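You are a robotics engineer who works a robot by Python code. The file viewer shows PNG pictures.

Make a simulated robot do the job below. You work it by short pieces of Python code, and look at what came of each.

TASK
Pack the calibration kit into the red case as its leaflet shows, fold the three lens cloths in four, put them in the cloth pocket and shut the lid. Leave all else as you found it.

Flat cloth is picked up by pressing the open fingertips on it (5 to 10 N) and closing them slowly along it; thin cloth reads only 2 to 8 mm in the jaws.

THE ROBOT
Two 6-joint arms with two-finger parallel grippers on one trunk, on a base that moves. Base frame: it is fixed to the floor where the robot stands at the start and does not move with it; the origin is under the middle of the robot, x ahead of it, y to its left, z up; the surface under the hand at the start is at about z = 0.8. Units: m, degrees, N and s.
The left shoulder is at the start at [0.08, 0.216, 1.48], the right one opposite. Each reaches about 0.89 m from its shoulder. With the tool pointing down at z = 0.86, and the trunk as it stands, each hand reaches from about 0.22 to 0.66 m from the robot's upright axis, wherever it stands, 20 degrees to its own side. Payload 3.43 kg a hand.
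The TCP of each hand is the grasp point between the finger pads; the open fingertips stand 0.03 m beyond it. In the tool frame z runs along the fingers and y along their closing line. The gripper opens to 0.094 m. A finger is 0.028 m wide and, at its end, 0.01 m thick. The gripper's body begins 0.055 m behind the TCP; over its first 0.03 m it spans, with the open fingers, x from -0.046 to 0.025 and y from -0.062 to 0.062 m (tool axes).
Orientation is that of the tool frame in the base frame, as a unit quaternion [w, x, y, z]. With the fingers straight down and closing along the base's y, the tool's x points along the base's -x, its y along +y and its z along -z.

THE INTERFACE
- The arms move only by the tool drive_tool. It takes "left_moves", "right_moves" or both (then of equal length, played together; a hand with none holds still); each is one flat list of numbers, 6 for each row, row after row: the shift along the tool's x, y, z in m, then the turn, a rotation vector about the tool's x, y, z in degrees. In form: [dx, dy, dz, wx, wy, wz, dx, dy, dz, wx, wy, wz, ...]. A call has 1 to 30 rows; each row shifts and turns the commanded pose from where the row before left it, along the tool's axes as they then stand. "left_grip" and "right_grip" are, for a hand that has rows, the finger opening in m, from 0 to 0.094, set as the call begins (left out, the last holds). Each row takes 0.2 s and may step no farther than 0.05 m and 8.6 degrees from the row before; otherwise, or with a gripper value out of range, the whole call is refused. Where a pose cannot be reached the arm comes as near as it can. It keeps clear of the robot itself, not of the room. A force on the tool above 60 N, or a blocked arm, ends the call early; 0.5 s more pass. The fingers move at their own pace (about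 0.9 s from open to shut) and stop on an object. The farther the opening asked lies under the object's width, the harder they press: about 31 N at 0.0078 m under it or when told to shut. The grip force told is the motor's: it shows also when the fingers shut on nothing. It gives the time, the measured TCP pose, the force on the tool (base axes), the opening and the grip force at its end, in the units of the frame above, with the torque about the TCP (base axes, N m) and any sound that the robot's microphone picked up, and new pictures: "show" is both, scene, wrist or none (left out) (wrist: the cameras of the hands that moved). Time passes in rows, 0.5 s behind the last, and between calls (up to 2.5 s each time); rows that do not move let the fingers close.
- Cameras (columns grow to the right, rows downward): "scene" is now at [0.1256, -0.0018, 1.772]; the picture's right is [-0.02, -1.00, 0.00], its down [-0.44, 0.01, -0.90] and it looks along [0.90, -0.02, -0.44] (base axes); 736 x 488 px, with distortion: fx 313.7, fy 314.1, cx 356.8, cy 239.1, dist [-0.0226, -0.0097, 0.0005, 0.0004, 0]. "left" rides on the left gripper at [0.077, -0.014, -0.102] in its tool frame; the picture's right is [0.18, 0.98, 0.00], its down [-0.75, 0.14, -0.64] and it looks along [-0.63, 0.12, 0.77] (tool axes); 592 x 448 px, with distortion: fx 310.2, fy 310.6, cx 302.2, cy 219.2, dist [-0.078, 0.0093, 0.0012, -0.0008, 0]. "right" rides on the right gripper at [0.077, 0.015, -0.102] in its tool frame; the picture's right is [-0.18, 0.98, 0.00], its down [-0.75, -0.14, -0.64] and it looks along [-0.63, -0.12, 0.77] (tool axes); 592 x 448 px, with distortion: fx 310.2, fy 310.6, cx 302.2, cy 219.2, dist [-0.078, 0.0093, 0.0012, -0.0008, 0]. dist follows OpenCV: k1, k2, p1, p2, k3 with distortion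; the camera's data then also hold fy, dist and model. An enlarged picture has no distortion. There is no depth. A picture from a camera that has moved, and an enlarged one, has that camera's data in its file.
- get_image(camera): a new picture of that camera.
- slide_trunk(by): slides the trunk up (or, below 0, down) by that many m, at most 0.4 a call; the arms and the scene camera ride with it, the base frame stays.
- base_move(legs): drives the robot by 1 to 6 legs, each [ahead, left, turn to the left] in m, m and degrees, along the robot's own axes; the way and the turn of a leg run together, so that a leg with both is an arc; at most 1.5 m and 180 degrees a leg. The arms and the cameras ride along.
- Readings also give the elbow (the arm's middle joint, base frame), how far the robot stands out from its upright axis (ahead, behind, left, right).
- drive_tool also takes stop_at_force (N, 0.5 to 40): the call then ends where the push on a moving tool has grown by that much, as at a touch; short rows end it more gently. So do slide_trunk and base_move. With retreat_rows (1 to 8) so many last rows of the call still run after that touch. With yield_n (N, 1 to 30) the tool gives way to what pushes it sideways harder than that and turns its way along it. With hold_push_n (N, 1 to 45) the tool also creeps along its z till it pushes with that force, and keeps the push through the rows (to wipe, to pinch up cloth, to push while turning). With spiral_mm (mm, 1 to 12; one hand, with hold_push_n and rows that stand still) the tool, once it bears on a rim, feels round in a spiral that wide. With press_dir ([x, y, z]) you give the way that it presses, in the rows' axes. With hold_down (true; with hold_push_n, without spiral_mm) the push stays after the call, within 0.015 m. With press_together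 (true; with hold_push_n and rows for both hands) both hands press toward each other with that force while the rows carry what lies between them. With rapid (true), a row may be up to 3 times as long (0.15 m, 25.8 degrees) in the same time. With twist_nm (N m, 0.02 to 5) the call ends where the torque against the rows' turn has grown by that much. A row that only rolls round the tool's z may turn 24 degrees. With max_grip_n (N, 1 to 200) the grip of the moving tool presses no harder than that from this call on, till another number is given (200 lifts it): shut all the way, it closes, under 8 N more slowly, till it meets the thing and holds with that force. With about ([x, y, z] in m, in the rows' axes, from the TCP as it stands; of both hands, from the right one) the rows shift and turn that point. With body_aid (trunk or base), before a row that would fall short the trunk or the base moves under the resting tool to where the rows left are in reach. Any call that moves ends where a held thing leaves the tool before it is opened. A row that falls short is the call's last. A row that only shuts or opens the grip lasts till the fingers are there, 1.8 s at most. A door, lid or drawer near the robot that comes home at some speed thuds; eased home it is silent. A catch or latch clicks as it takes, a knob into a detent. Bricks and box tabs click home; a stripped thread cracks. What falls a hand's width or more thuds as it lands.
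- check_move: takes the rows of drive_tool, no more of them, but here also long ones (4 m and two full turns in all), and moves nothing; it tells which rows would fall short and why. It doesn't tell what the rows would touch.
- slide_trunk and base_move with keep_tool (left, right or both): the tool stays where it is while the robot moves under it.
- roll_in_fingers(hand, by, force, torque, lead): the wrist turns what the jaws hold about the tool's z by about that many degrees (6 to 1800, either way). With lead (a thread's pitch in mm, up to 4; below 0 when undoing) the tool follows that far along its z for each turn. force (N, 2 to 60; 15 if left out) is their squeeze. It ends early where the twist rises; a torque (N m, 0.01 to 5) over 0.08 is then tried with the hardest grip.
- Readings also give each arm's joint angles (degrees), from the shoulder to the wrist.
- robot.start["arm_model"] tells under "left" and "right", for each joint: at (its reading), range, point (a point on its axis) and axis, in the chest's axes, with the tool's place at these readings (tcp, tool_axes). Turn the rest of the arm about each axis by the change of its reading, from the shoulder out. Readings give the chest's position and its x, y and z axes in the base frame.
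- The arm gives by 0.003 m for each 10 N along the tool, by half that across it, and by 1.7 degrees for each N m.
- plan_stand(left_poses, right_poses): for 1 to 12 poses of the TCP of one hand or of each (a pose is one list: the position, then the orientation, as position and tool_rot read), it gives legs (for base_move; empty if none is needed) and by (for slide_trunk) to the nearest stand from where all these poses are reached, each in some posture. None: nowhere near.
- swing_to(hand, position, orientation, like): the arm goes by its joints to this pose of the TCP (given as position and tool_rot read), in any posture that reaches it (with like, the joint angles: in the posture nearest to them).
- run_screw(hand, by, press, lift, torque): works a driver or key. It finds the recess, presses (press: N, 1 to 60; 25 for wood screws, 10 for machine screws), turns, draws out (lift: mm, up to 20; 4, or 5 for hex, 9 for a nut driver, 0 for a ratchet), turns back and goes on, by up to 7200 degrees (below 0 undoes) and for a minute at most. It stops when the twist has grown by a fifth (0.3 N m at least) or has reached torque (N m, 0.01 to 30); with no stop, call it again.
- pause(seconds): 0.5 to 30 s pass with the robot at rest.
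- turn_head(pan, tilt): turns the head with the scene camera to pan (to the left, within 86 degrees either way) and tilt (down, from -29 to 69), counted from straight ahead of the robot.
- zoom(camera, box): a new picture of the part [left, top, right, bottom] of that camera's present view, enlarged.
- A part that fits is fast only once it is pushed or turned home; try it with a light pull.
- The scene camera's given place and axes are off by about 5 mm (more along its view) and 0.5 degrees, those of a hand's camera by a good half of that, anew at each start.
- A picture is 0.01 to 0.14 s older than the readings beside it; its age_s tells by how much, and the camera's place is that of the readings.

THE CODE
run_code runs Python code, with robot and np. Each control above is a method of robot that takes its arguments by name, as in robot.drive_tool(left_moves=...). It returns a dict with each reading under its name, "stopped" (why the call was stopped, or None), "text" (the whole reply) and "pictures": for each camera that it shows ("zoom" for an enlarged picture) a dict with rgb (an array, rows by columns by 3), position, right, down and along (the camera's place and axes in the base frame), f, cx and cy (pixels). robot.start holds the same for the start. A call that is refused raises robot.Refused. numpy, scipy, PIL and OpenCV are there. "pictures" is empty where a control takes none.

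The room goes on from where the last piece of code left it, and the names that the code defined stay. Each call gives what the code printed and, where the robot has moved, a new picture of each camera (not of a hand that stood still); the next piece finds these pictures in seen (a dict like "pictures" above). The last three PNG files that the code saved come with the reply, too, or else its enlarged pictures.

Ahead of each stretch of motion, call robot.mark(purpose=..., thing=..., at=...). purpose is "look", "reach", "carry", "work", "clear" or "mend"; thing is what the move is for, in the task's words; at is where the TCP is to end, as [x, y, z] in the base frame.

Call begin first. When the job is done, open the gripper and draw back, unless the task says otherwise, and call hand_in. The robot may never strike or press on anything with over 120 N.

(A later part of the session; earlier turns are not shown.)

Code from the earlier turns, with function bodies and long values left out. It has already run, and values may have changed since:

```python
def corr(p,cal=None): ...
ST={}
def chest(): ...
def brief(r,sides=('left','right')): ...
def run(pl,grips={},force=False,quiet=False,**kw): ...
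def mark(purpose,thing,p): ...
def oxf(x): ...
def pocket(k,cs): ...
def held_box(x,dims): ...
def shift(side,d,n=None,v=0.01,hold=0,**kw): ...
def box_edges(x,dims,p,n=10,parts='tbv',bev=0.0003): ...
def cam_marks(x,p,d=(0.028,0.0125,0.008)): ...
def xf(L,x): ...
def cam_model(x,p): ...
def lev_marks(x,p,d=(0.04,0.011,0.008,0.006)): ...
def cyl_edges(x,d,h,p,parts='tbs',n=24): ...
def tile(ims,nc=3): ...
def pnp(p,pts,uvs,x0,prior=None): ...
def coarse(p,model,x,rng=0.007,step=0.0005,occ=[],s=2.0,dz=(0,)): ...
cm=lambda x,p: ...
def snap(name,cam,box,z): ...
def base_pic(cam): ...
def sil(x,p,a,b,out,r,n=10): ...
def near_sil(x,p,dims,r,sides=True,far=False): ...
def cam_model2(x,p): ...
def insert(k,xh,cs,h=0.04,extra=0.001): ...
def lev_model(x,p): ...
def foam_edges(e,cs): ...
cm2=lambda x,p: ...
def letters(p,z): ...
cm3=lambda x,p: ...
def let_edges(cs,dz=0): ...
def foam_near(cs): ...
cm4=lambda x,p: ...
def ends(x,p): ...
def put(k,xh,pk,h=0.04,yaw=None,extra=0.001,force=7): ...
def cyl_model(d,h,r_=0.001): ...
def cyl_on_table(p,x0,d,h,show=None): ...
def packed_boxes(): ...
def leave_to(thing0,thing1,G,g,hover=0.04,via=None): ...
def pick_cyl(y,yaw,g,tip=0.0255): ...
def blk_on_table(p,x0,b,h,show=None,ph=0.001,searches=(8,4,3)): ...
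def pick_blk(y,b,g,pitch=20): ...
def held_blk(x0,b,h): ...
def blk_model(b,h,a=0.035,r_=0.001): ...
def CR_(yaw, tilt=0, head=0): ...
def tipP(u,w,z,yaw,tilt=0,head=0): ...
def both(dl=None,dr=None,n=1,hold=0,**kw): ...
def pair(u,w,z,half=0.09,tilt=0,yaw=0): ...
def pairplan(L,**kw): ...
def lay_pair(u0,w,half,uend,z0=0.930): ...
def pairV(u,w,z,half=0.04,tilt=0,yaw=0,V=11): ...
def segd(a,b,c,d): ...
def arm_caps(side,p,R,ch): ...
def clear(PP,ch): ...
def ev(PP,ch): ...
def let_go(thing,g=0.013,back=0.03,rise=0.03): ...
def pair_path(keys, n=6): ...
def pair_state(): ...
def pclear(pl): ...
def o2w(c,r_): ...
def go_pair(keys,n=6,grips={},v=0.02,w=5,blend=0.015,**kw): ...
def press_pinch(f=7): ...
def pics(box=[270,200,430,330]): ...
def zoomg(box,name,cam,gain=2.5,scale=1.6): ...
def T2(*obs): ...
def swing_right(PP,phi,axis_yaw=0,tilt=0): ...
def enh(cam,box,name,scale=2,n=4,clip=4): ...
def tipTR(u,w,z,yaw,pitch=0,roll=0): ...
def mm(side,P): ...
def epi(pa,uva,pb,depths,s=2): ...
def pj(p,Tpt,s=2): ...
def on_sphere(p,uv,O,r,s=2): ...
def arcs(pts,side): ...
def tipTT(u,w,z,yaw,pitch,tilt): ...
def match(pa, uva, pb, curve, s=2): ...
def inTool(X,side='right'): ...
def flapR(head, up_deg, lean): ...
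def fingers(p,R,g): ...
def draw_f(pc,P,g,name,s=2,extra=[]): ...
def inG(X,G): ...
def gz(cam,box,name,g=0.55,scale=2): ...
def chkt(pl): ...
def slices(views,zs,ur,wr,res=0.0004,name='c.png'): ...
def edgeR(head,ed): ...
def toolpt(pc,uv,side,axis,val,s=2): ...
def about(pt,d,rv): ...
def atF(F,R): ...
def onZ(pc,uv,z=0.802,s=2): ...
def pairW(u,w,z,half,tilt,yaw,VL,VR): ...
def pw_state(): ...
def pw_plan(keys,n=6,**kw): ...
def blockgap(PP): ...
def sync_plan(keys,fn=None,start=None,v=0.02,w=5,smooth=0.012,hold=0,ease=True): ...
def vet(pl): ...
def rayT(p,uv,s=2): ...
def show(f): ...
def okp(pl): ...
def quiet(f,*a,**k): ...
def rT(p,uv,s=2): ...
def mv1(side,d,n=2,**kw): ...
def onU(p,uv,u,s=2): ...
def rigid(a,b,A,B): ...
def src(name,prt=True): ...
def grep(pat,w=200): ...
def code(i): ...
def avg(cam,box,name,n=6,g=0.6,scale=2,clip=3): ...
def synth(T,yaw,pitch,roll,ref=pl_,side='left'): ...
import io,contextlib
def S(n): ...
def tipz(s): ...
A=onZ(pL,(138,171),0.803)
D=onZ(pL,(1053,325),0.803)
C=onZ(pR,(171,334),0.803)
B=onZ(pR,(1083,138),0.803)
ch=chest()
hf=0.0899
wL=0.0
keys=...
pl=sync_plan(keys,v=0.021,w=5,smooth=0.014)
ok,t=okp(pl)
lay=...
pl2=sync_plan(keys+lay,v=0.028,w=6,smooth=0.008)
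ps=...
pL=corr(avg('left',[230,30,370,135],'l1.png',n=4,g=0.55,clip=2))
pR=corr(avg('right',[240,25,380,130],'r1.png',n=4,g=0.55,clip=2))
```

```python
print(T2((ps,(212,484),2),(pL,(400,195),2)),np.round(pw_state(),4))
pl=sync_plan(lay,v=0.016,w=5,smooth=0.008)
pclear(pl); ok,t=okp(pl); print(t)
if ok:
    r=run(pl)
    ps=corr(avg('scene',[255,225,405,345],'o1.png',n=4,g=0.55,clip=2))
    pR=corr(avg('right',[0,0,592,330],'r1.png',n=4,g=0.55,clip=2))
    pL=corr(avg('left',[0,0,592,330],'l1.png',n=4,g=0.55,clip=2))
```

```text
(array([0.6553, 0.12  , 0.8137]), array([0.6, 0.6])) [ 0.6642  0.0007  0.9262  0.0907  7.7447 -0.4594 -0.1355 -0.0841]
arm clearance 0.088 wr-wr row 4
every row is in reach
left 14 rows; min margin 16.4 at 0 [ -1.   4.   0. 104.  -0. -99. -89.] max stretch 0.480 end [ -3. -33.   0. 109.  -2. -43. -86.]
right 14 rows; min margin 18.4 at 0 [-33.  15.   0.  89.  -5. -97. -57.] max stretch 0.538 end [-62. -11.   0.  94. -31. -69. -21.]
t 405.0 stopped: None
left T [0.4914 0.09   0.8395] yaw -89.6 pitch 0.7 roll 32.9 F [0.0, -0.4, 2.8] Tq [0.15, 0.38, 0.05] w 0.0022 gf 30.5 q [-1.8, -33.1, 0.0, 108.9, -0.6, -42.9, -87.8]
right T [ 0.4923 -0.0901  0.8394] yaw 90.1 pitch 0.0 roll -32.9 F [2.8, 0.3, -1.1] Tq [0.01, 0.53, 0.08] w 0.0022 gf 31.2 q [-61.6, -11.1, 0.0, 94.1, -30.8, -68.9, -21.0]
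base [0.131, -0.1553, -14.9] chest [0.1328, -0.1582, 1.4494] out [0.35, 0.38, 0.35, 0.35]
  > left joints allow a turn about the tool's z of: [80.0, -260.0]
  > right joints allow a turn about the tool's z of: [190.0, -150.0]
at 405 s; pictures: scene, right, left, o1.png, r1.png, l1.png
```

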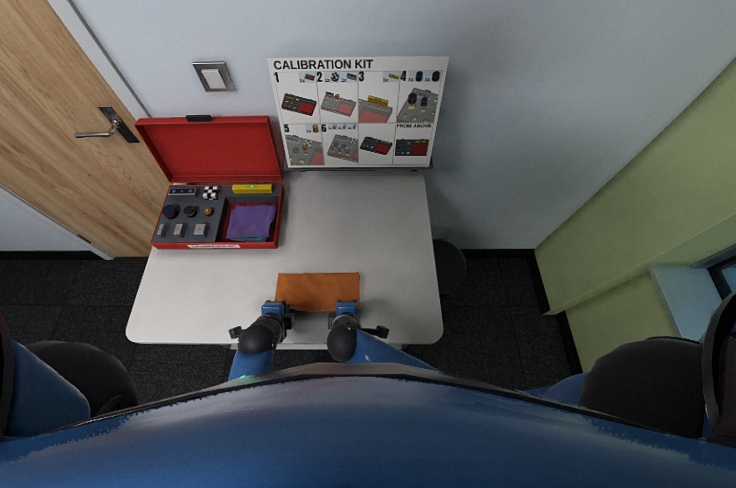

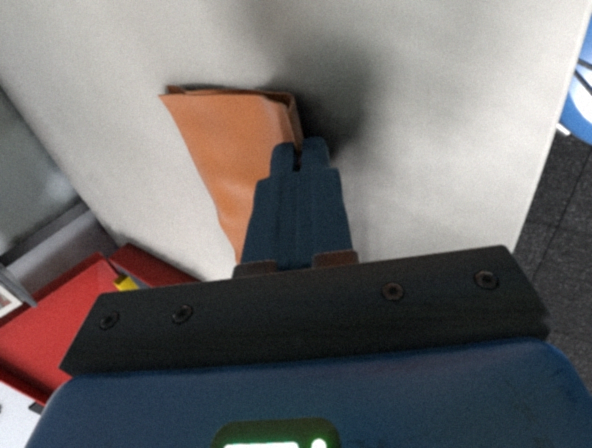

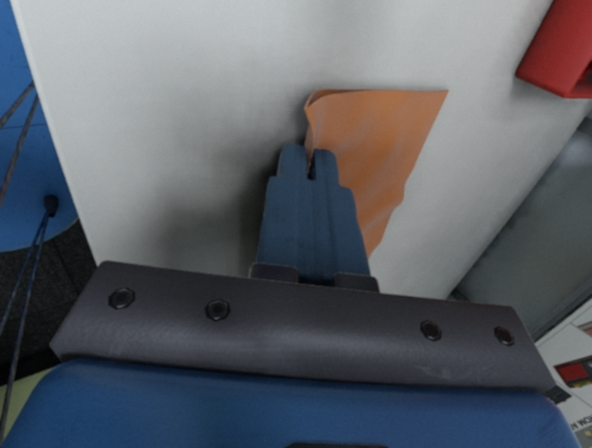

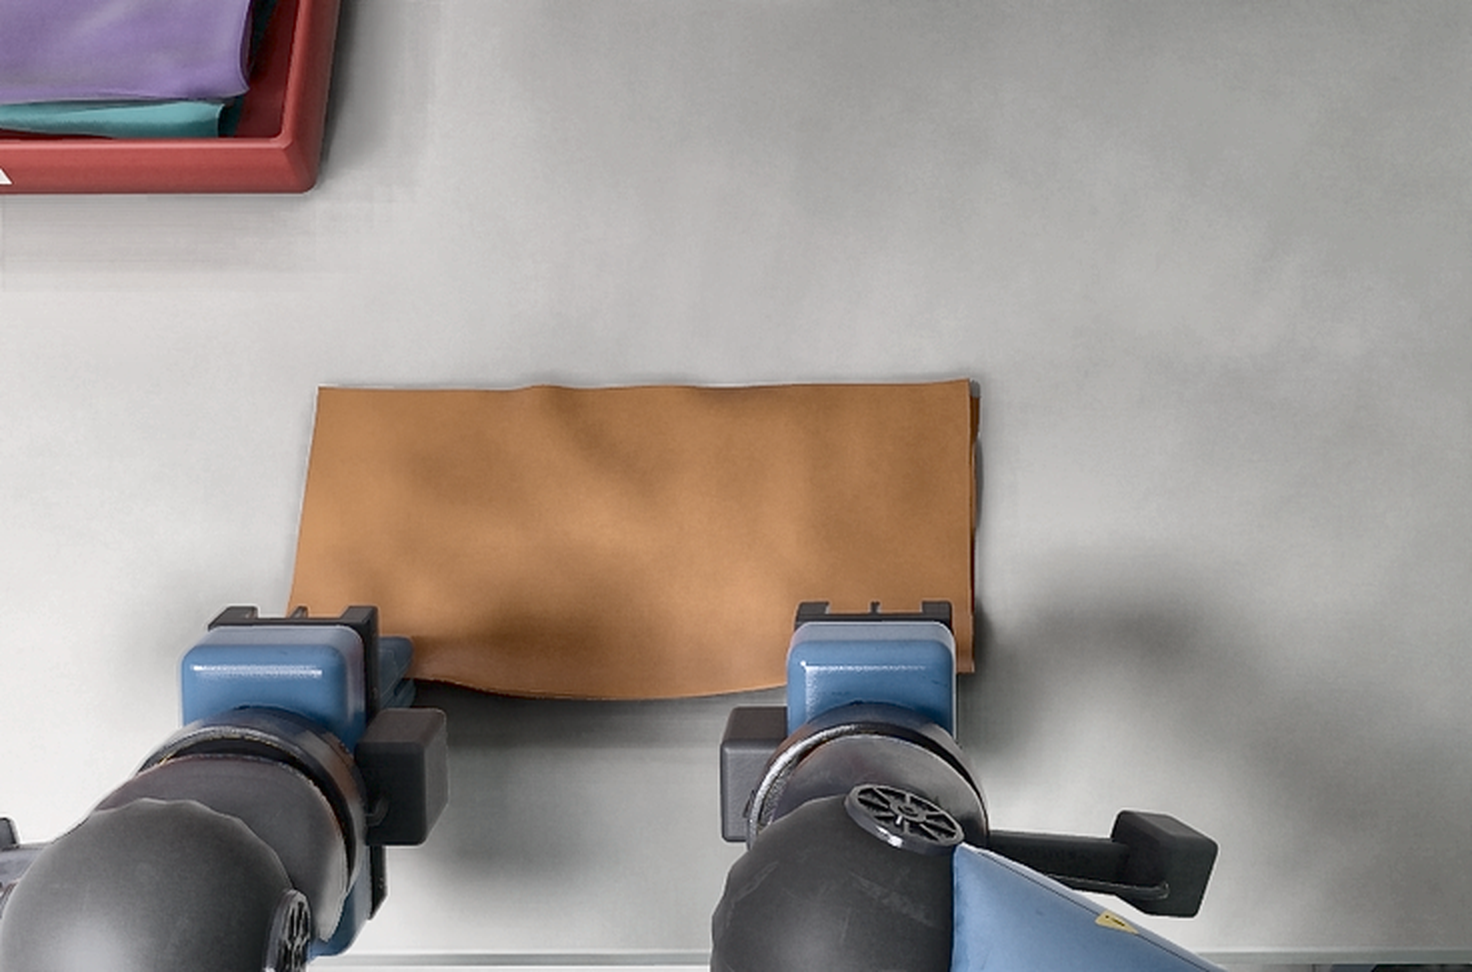

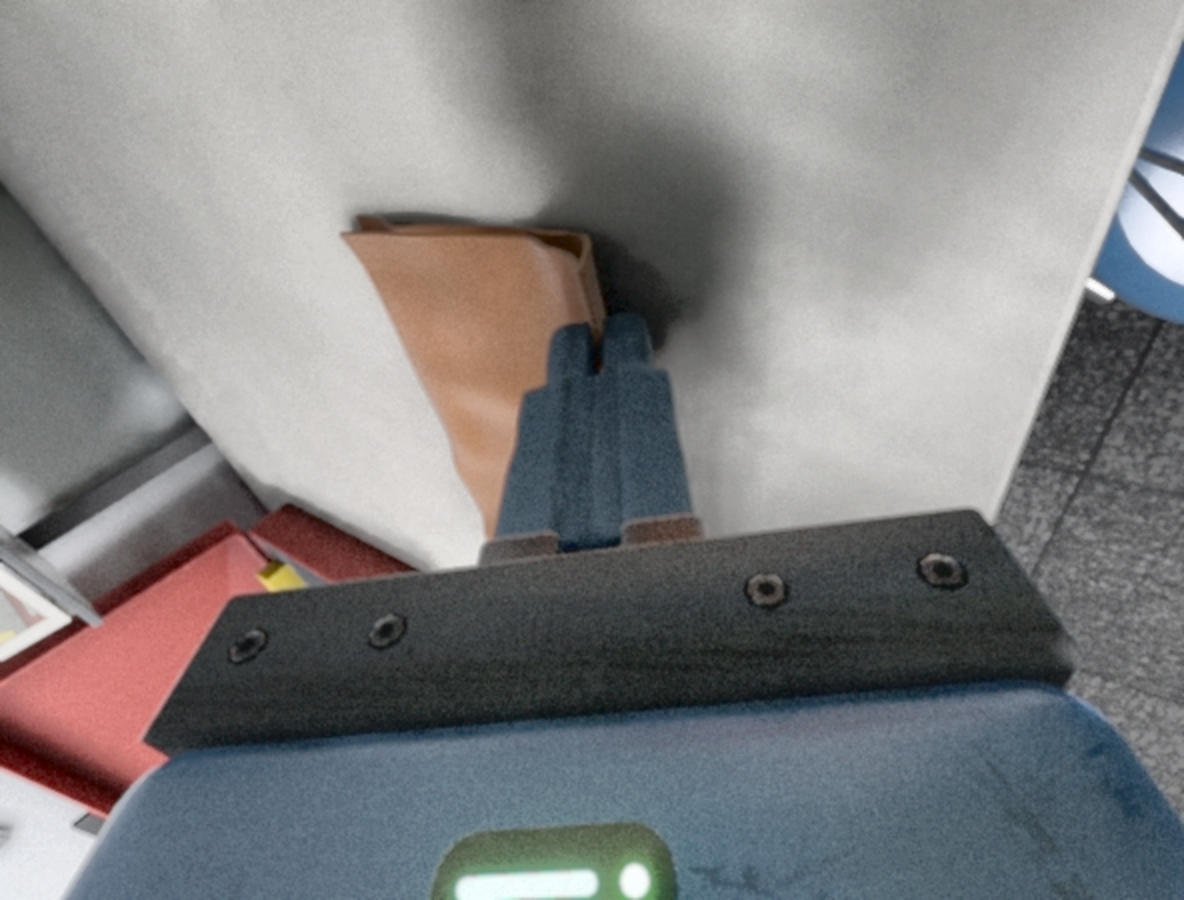

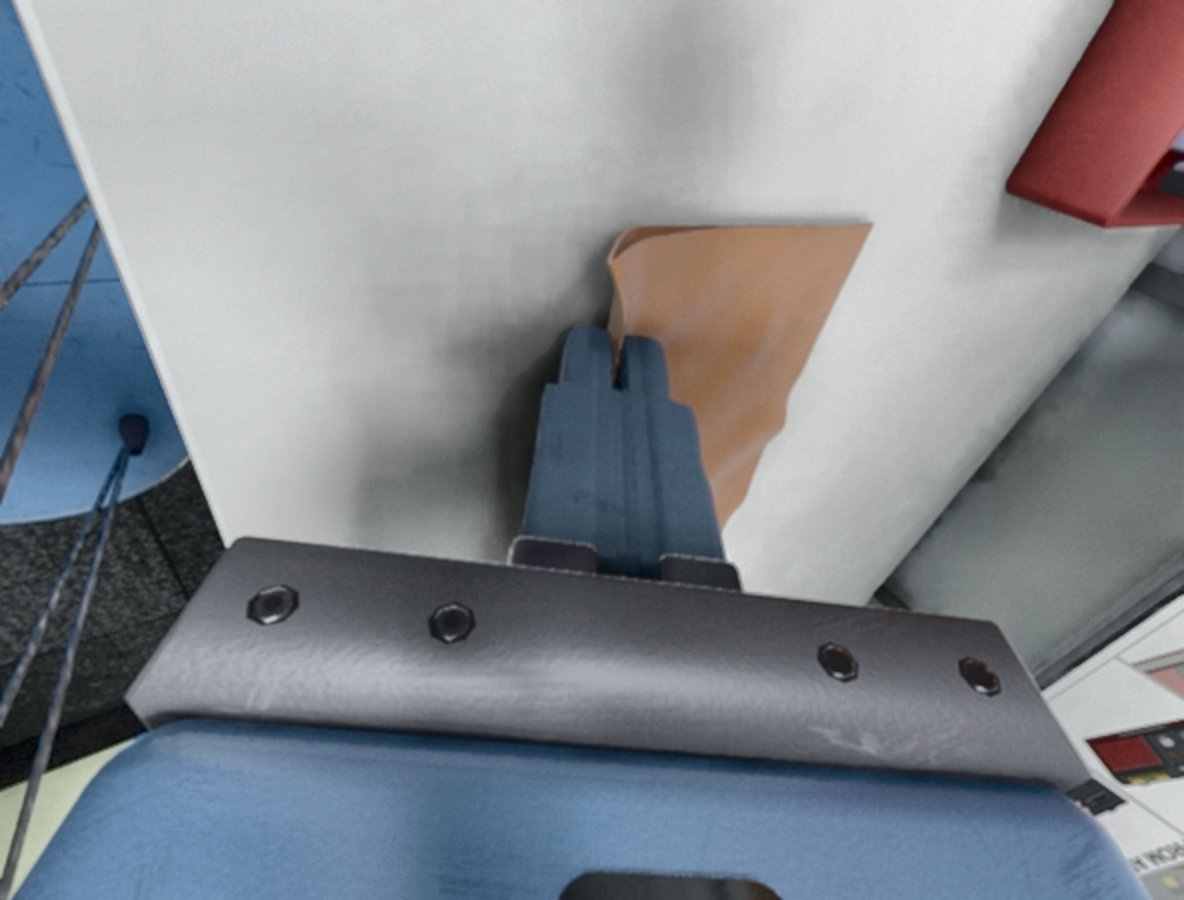

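```python
keys=[(0.500,wL,0.829,hf,27,0,0,0),(0.497,wL,0.850,hf,19,0,0,0),(0.503,wL,0.868,hf,12,0,0,0)]
pl=sync_plan(keys,v=0.016,w=6,smooth=0.006)
ok,t=okp(pl); print(t)
if ok:
    mark('clear','orange lens cloth',pairW(*keys[-1])[1][0])
    both([0,0,0],[0,0,0],n=1,left_grip=0.013,right_grip=0.013)
    r=run(pl)
    ps=corr(avg('scene',[255,225,405,345],'o1.png',n=4,g=0.55,clip=2))
    pR=corr(avg('right',[130,30,400,235],'r1.png',n=6,g=0.55,clip=2))
    pL=corr(avg('left',[240,30,510,235],'l1.png',n=6,g=0.55,clip=2))
```

```text
every row is in reach
left 5 rows; min margin 27.3 at 4 [ -2. -24.   0. 120.  -0. -84. -88.] max stretch 0.448 end [ -2. -24.   0. 120.  -0. -84. -88.]
right 5 rows; min margin 23.9 at 4 [-50.  -6.   0. 105.  -9. -91. -41.] max stretch 0.510 end [-50.  -6.   0. 105.  -9. -91. -41.]
t 407.5 stopped: None
left T [0.4961 0.0903 0.8981] yaw -90.1 pitch 0.0 roll 12.3 F [-0.1, -1.3, -0.9] Tq [0.26, 0.04, -0.02] w 0.0132 gf 0.1 q [-1.7, -24.4, 0.0, 120.0, -0.3, -83.3, -88.4]
right T [ 0.4964 -0.09    0.8978] yaw 90.0 pitch 0.1 roll -12.3 F [1.1, -0.4, -2.9] Tq [-0.02, 0.16, 0.02] w 0.0132 gf 0.1 q [-50.1, -5.9, 0.0, 104.9, -9.3, -91.0, -40.7]
base [0.131, -0.1553, -14.9] chest [0.1327, -0.1583, 1.4494] out [0.36, 0.38, 0.35, 0.35]
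  > left joints allow a turn about the tool's z of: [80.0, -260.0]
  > right joints allow a turn about the tool's z of: [210.0, -130.0]
at 407 s; pictures: scene, right, left, o1.png, r1.png, l1.png
```

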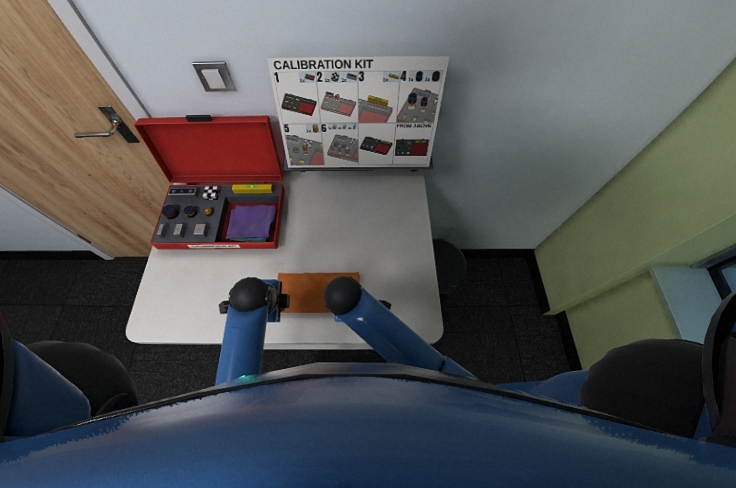

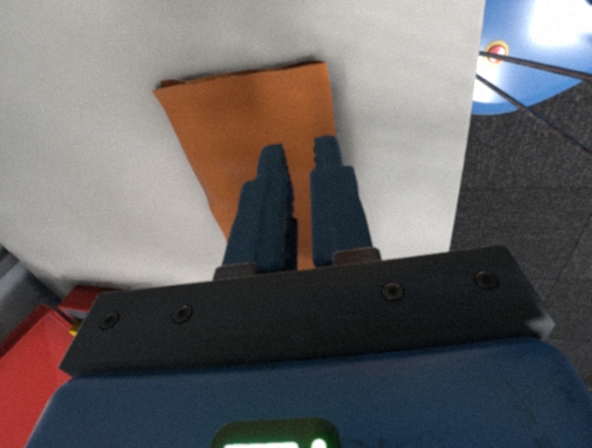

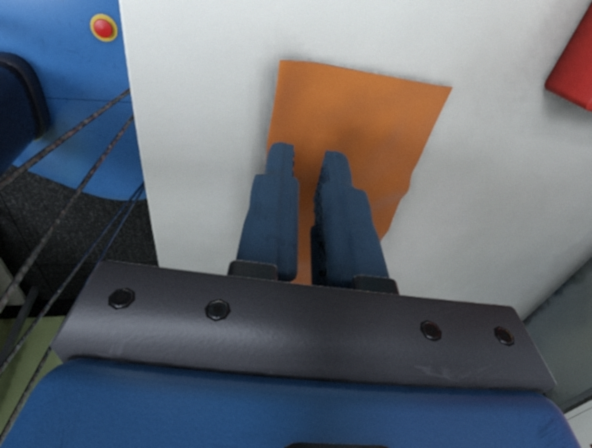

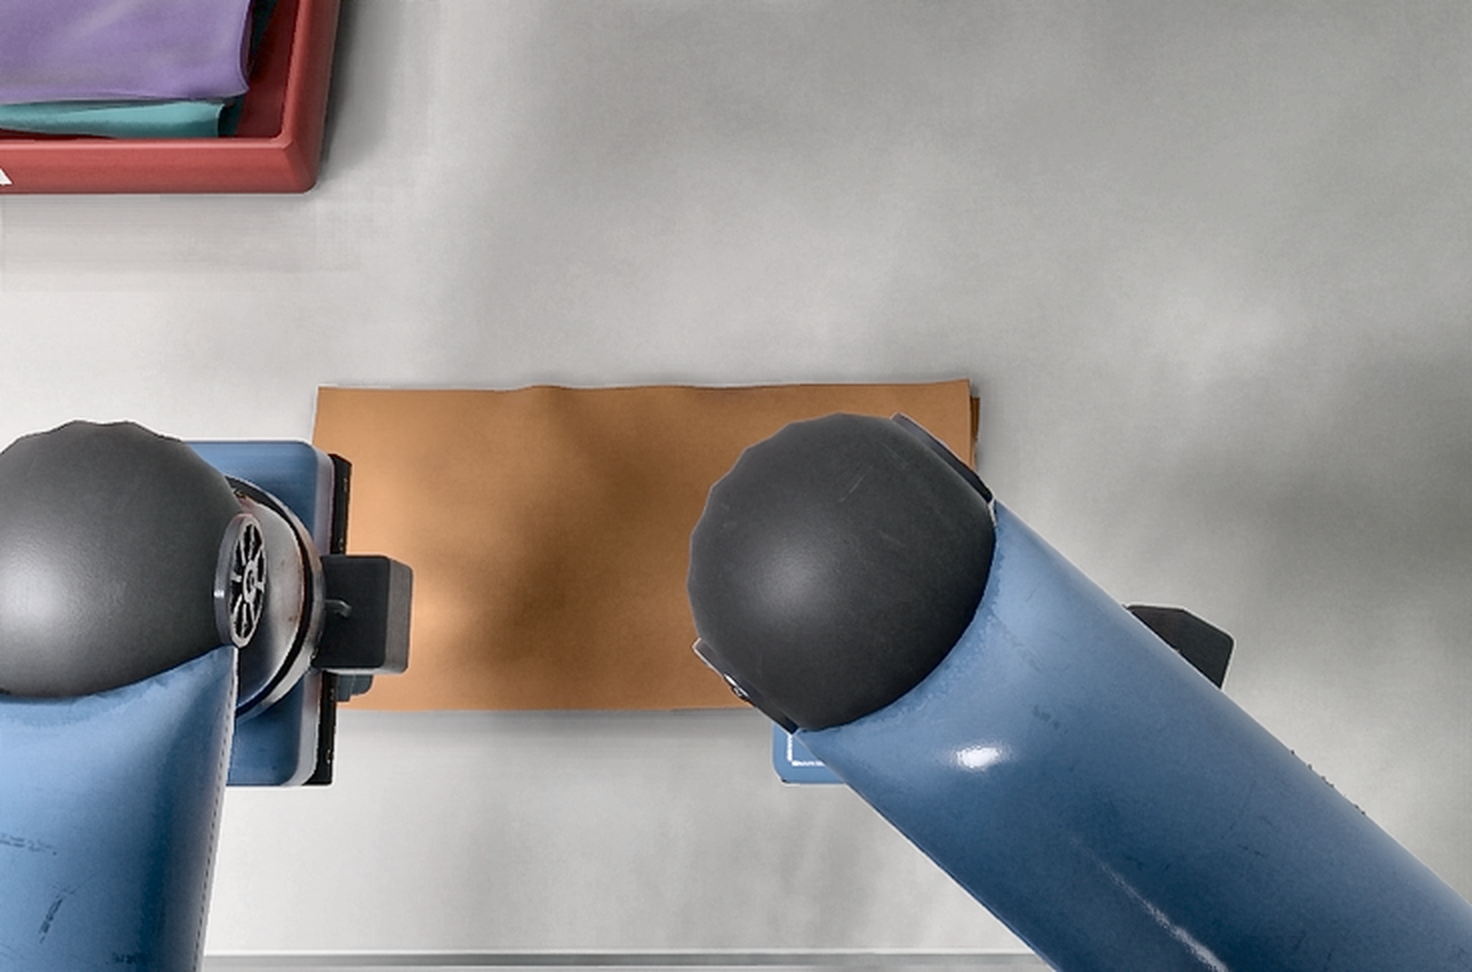

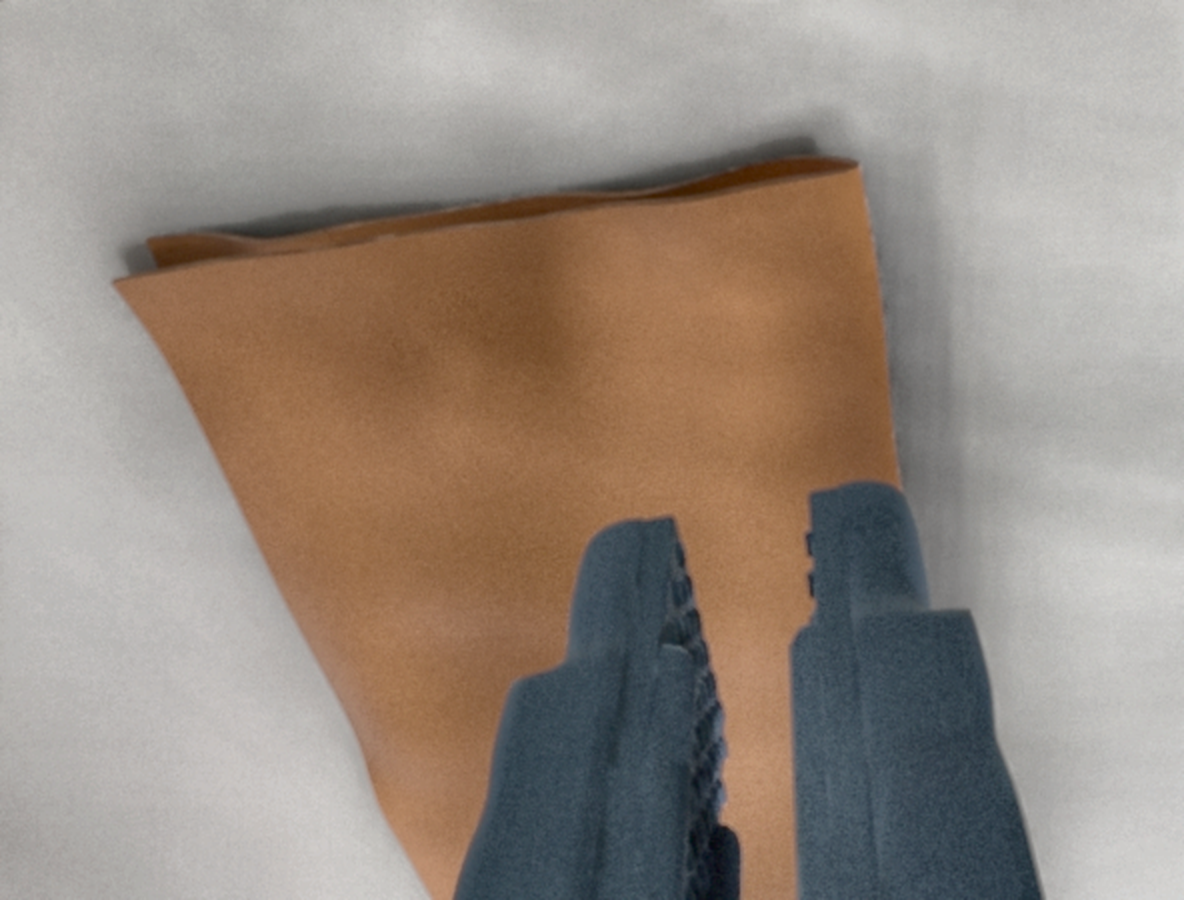

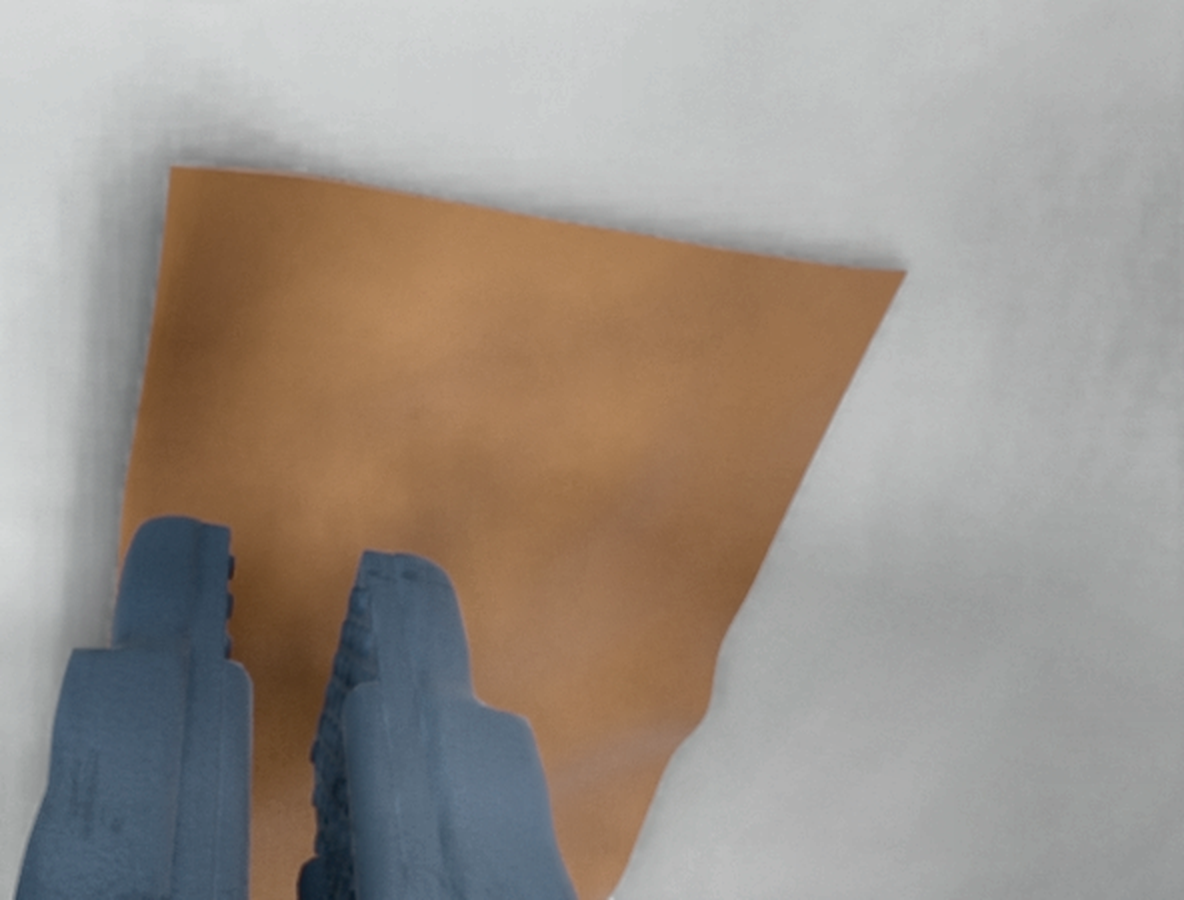

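```python
for nm,uv in [('TL',(907,270)),('creaseL',(172,168))]: print(nm,[onZ(pL,uv,z) for z in (0.803,0.808)])
for nm,uv in [('TR',(113,282)),('BR',(149,239)),('creaseR',(858,164))]: print(nm,[onZ(pR,uv,z) for z in (0.803,0.808)])
print('TL',T2((pL,(907,270),2),(ps,(319,387),2)),'TR',T2((pR,(113,282),2),(ps,(969,379),2)),'BR',T2((pR,(149,239),2),(ps,(980,397),2)))
for uv in [(400,710),(700,708),(640,386)]: print(onZ(ps,uv,0.806))
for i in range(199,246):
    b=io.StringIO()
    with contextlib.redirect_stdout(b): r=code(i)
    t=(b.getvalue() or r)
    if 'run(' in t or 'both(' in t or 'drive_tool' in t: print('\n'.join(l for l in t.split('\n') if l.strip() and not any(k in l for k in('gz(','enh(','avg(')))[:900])
```

```text
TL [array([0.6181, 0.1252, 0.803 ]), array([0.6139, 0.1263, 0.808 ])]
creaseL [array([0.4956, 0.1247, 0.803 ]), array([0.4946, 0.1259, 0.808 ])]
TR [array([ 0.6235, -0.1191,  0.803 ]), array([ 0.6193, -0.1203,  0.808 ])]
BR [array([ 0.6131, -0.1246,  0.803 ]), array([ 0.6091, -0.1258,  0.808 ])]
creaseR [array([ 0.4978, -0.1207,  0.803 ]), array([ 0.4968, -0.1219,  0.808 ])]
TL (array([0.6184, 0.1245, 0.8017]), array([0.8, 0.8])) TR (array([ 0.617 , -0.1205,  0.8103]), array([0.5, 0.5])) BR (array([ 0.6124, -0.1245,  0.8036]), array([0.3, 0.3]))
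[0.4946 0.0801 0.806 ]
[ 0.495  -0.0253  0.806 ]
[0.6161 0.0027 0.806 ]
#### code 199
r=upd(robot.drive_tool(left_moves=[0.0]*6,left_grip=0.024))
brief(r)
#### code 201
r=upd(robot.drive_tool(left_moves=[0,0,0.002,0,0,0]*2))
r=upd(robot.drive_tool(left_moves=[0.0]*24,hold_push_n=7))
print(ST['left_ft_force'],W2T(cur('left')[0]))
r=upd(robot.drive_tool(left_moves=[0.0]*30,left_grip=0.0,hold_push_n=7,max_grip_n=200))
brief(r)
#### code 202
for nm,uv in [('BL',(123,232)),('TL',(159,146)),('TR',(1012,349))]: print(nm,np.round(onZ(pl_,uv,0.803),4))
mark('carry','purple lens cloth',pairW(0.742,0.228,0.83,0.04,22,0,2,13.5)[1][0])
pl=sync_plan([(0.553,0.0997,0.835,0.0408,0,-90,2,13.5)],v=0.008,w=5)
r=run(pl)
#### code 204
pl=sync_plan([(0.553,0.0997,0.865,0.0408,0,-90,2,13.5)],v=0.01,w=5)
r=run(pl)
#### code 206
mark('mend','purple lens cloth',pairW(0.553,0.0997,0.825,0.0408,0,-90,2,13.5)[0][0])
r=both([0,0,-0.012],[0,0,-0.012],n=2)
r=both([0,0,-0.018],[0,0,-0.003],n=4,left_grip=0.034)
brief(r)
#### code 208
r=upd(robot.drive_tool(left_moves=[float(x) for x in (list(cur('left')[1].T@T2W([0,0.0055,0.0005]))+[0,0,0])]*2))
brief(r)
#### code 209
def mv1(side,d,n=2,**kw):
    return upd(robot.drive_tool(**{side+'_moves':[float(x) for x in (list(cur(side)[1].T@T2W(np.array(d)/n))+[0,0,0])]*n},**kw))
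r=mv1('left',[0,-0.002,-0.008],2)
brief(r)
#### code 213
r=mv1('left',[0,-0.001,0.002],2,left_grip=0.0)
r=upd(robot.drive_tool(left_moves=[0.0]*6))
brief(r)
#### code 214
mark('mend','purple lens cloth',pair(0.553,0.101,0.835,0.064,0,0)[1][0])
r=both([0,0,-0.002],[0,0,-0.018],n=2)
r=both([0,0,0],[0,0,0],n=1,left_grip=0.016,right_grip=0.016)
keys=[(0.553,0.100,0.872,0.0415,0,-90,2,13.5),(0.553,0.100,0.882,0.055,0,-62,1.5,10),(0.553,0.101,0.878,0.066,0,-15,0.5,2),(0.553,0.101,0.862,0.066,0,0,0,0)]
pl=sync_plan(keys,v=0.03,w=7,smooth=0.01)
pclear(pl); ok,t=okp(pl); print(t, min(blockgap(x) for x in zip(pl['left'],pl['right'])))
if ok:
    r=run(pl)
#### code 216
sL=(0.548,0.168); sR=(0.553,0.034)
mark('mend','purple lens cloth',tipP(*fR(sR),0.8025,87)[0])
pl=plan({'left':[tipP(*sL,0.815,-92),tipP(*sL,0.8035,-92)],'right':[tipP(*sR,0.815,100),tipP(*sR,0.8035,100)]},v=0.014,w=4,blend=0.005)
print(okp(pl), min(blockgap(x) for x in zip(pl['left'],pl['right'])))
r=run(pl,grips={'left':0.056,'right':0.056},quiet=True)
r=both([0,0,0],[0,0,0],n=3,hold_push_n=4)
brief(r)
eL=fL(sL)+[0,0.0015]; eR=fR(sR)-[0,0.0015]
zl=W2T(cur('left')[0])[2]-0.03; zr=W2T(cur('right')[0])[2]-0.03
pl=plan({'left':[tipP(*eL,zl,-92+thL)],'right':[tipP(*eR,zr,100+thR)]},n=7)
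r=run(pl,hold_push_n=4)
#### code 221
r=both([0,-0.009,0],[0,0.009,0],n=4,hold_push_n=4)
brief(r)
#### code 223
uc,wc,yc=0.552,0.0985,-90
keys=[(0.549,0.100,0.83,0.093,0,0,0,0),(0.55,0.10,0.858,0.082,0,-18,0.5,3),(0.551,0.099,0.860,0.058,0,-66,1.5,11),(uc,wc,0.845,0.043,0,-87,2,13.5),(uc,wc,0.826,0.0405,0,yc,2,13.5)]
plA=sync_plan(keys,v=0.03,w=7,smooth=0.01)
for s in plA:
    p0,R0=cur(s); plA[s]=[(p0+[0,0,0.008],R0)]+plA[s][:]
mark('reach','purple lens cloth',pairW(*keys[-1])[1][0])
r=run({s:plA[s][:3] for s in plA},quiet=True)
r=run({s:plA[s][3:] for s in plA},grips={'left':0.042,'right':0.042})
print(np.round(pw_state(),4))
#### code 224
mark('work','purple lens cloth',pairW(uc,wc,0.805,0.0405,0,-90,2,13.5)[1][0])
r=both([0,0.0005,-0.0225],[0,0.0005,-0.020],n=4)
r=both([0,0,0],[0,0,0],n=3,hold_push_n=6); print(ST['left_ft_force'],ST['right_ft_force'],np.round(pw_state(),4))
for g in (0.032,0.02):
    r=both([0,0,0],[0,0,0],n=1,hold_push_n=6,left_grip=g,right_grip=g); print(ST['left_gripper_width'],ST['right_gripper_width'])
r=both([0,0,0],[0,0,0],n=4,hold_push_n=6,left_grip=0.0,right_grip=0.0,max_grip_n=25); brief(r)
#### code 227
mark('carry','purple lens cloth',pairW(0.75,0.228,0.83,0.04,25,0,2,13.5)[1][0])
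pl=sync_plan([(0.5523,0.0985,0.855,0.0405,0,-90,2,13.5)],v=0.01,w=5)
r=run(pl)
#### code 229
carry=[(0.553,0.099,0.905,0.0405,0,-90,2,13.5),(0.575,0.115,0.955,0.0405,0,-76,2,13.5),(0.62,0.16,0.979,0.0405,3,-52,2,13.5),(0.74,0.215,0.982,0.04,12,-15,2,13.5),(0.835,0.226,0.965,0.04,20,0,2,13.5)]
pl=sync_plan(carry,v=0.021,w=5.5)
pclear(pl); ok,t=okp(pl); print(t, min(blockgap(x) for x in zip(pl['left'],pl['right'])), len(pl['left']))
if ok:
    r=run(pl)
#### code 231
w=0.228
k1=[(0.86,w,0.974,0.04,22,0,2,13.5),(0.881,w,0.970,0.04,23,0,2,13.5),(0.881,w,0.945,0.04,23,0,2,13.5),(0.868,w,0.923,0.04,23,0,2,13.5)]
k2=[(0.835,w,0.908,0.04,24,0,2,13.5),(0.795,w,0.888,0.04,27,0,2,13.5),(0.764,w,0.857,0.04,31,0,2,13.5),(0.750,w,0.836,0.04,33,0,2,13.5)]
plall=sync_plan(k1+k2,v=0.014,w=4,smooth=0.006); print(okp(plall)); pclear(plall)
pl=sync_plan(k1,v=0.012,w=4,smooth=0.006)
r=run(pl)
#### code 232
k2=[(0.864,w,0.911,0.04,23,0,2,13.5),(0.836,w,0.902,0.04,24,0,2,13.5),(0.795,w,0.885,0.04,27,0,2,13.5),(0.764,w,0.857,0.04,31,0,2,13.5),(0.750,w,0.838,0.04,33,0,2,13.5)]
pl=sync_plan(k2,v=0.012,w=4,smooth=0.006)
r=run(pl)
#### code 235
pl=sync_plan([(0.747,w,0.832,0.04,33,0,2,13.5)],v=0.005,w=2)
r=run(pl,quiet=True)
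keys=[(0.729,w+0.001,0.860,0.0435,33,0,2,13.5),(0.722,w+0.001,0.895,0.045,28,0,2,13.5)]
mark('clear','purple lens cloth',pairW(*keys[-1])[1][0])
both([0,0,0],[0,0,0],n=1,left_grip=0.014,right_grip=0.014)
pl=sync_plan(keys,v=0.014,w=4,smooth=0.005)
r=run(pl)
at 407 s; pictures: none, as the robot has not moved
```

```python
uc,wc=0.555,0.001
pl=sync_plan([(0.535,wc,0.85,0.075,3,0,0,0),(uc,wc,0.825,0.068,0,0,0,0),(uc,wc,0.8045,0.068,0,0,0,0)],v=0.018,w=5,smooth=0.008)
vet(pl)
k2=[(uc,wc,0.8045,0.059,0,0,0,0),(uc,wc,0.83,0.062,0,0,0,0),(uc,wc,0.858,0.066,0,18,3,0.5),(uc,wc,0.860,0.058,0,66,11,1.5),(uc,wc,0.845,0.043,0,87,13.5,2),(uc,wc,0.826,0.0405,0,90,13.5,2),(uc,wc,0.806,0.0405,0,90,13.5,2)]
plx=sync_plan([(0.535,wc,0.85,0.075,3,0,0,0),(uc,wc,0.8045,0.068,0,0,0,0)]+k2,v=0.035,w=7,smooth=0.004); print(len(plx['left'])); vet(plx)
```

```text
arm clearance 0.044 wr-wr row 6
left 7 rows; min margin 22.3 at 3 [ -5. -11.   0. 105.  -0. -93. -85.] max stretch 0.513 end [ -5.  -7.   0.  96.   0. -88. -85.]
right 7 rows; min margin 21.9 at 2 [-44.   3.   0.  93.  -3. -93. -46.] max stretch 0.578 end [-41.   9.   0.  77.  -0. -86. -49.]
every row is in reach
block gap 42
19
arm clearance 0.016 wr-fo row 17
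left 19 rows; min margin 18.6 at 6 [ -4. -11.   0. 109.   3. -96. -68.] max stretch 0.503 end [-24. -19.   0. 105.  -6. -74.  25.]
right 19 rows; min margin 20.1 at 6 [-40.  11.   0.  84.   0. -95. -68.] max stretch 0.637 end [ -43.   24.    0.   55.    1.  -81. -137.]
every row is in reach
block gap 18
at 407 s; pictures: scene
```

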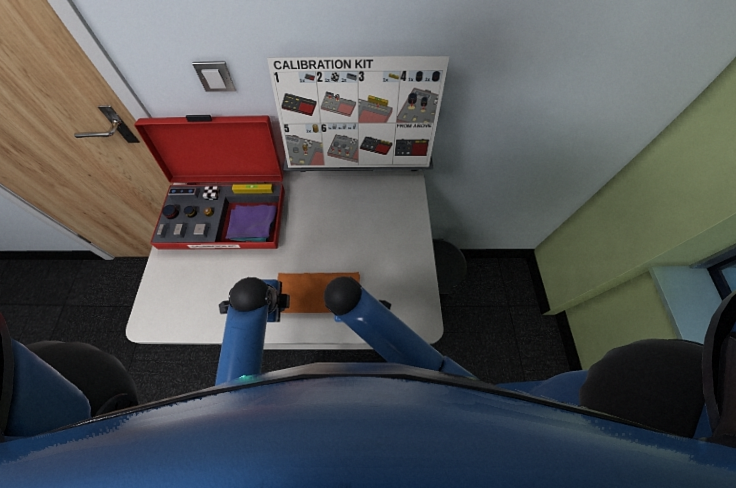

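```python
mark('reach','orange lens cloth',pairW(uc,wc,0.8025,0.068,0,0,0,0)[1][0])
r=run(pl,grips={'left':0.056,'right':0.056},quiet=True); print(np.round(pw_state(),4))
mark('work','orange lens cloth',pairW(uc,wc,0.8025,0.059,0,0,0,0)[1][0])
r=both([0,0,0],[0,0,0],n=3,hold_push_n=4); print(ST['left_ft_force'],ST['right_ft_force'],tipz('left'),tipz('right'))
r=both([0,-0.009,0],[0,0.009,0],n=4,hold_push_n=4); brief(r); print(tipz('left'),tipz('right'))
ps=corr(avg('scene',[265,245,385,335],'o1.png',n=4,g=0.55,clip=2))
pR=corr(avg('right',[0,0,592,330],'r1.png',n=4,g=0.55,clip=2))
pL=corr(avg('left',[0,0,592,330],'l1.png',n=4,g=0.55,clip=2))
```

```text
left 7 rows; min margin 22.3 at 3 [ -5. -11.   0. 105.  -0. -93. -85.] max stretch 0.513 end [ -5.  -7.   0.  96.   0. -88. -85.]
right 7 rows; min margin 21.9 at 2 [-44.   3.   0.  93.  -3. -93. -46.] max stretch 0.578 end [-41.   9.   0.  77.  -0. -86. -49.]
[ 0.5551  0.0008  0.8038  0.0682 -0.1956 -0.0867  0.0909 -0.0423]
[0.2, -0.4, 2.4] [0.7, -2.4, 5.9] [0.5549 0.069  0.8028] [ 0.5548 -0.067   0.8022]
t 411.3 stopped: None
left T [0.5548 0.0601 0.8322] yaw -89.7 pitch -0.0 roll 0.0 F [0.4, 0.0, 3.3] Tq [0.1, 0.21, -0.06] w 0.0561 gf 0.1 q [-6.7, -7.0, 0.0, 95.0, 0.0, -88.0, -83.1]
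right T [ 0.5547 -0.0588  0.8323] yaw 90.0 pitch -0.1 roll 0.1 F [0.7, -3.2, 3.7] Tq [0.22, 0.15, -0.01] w 0.0554 gf 0.0 q [-42.0, 10.0, 0.0, 75.5, 0.0, -85.7, -47.9]
base [0.131, -0.1553, -14.9] chest [0.1322, -0.1583, 1.4495] out [0.44, 0.38, 0.35, 0.35]
  > left joints allow a turn about the tool's z of: [80.0, -250.0]
  > right joints allow a turn about the tool's z of: [220.0, -120.0]
[0.5548 0.0601 0.8022] [ 0.5547 -0.0588  0.8023]
at 411 s; pictures: scene, right, left, o1.png, r1.png, l1.png
```

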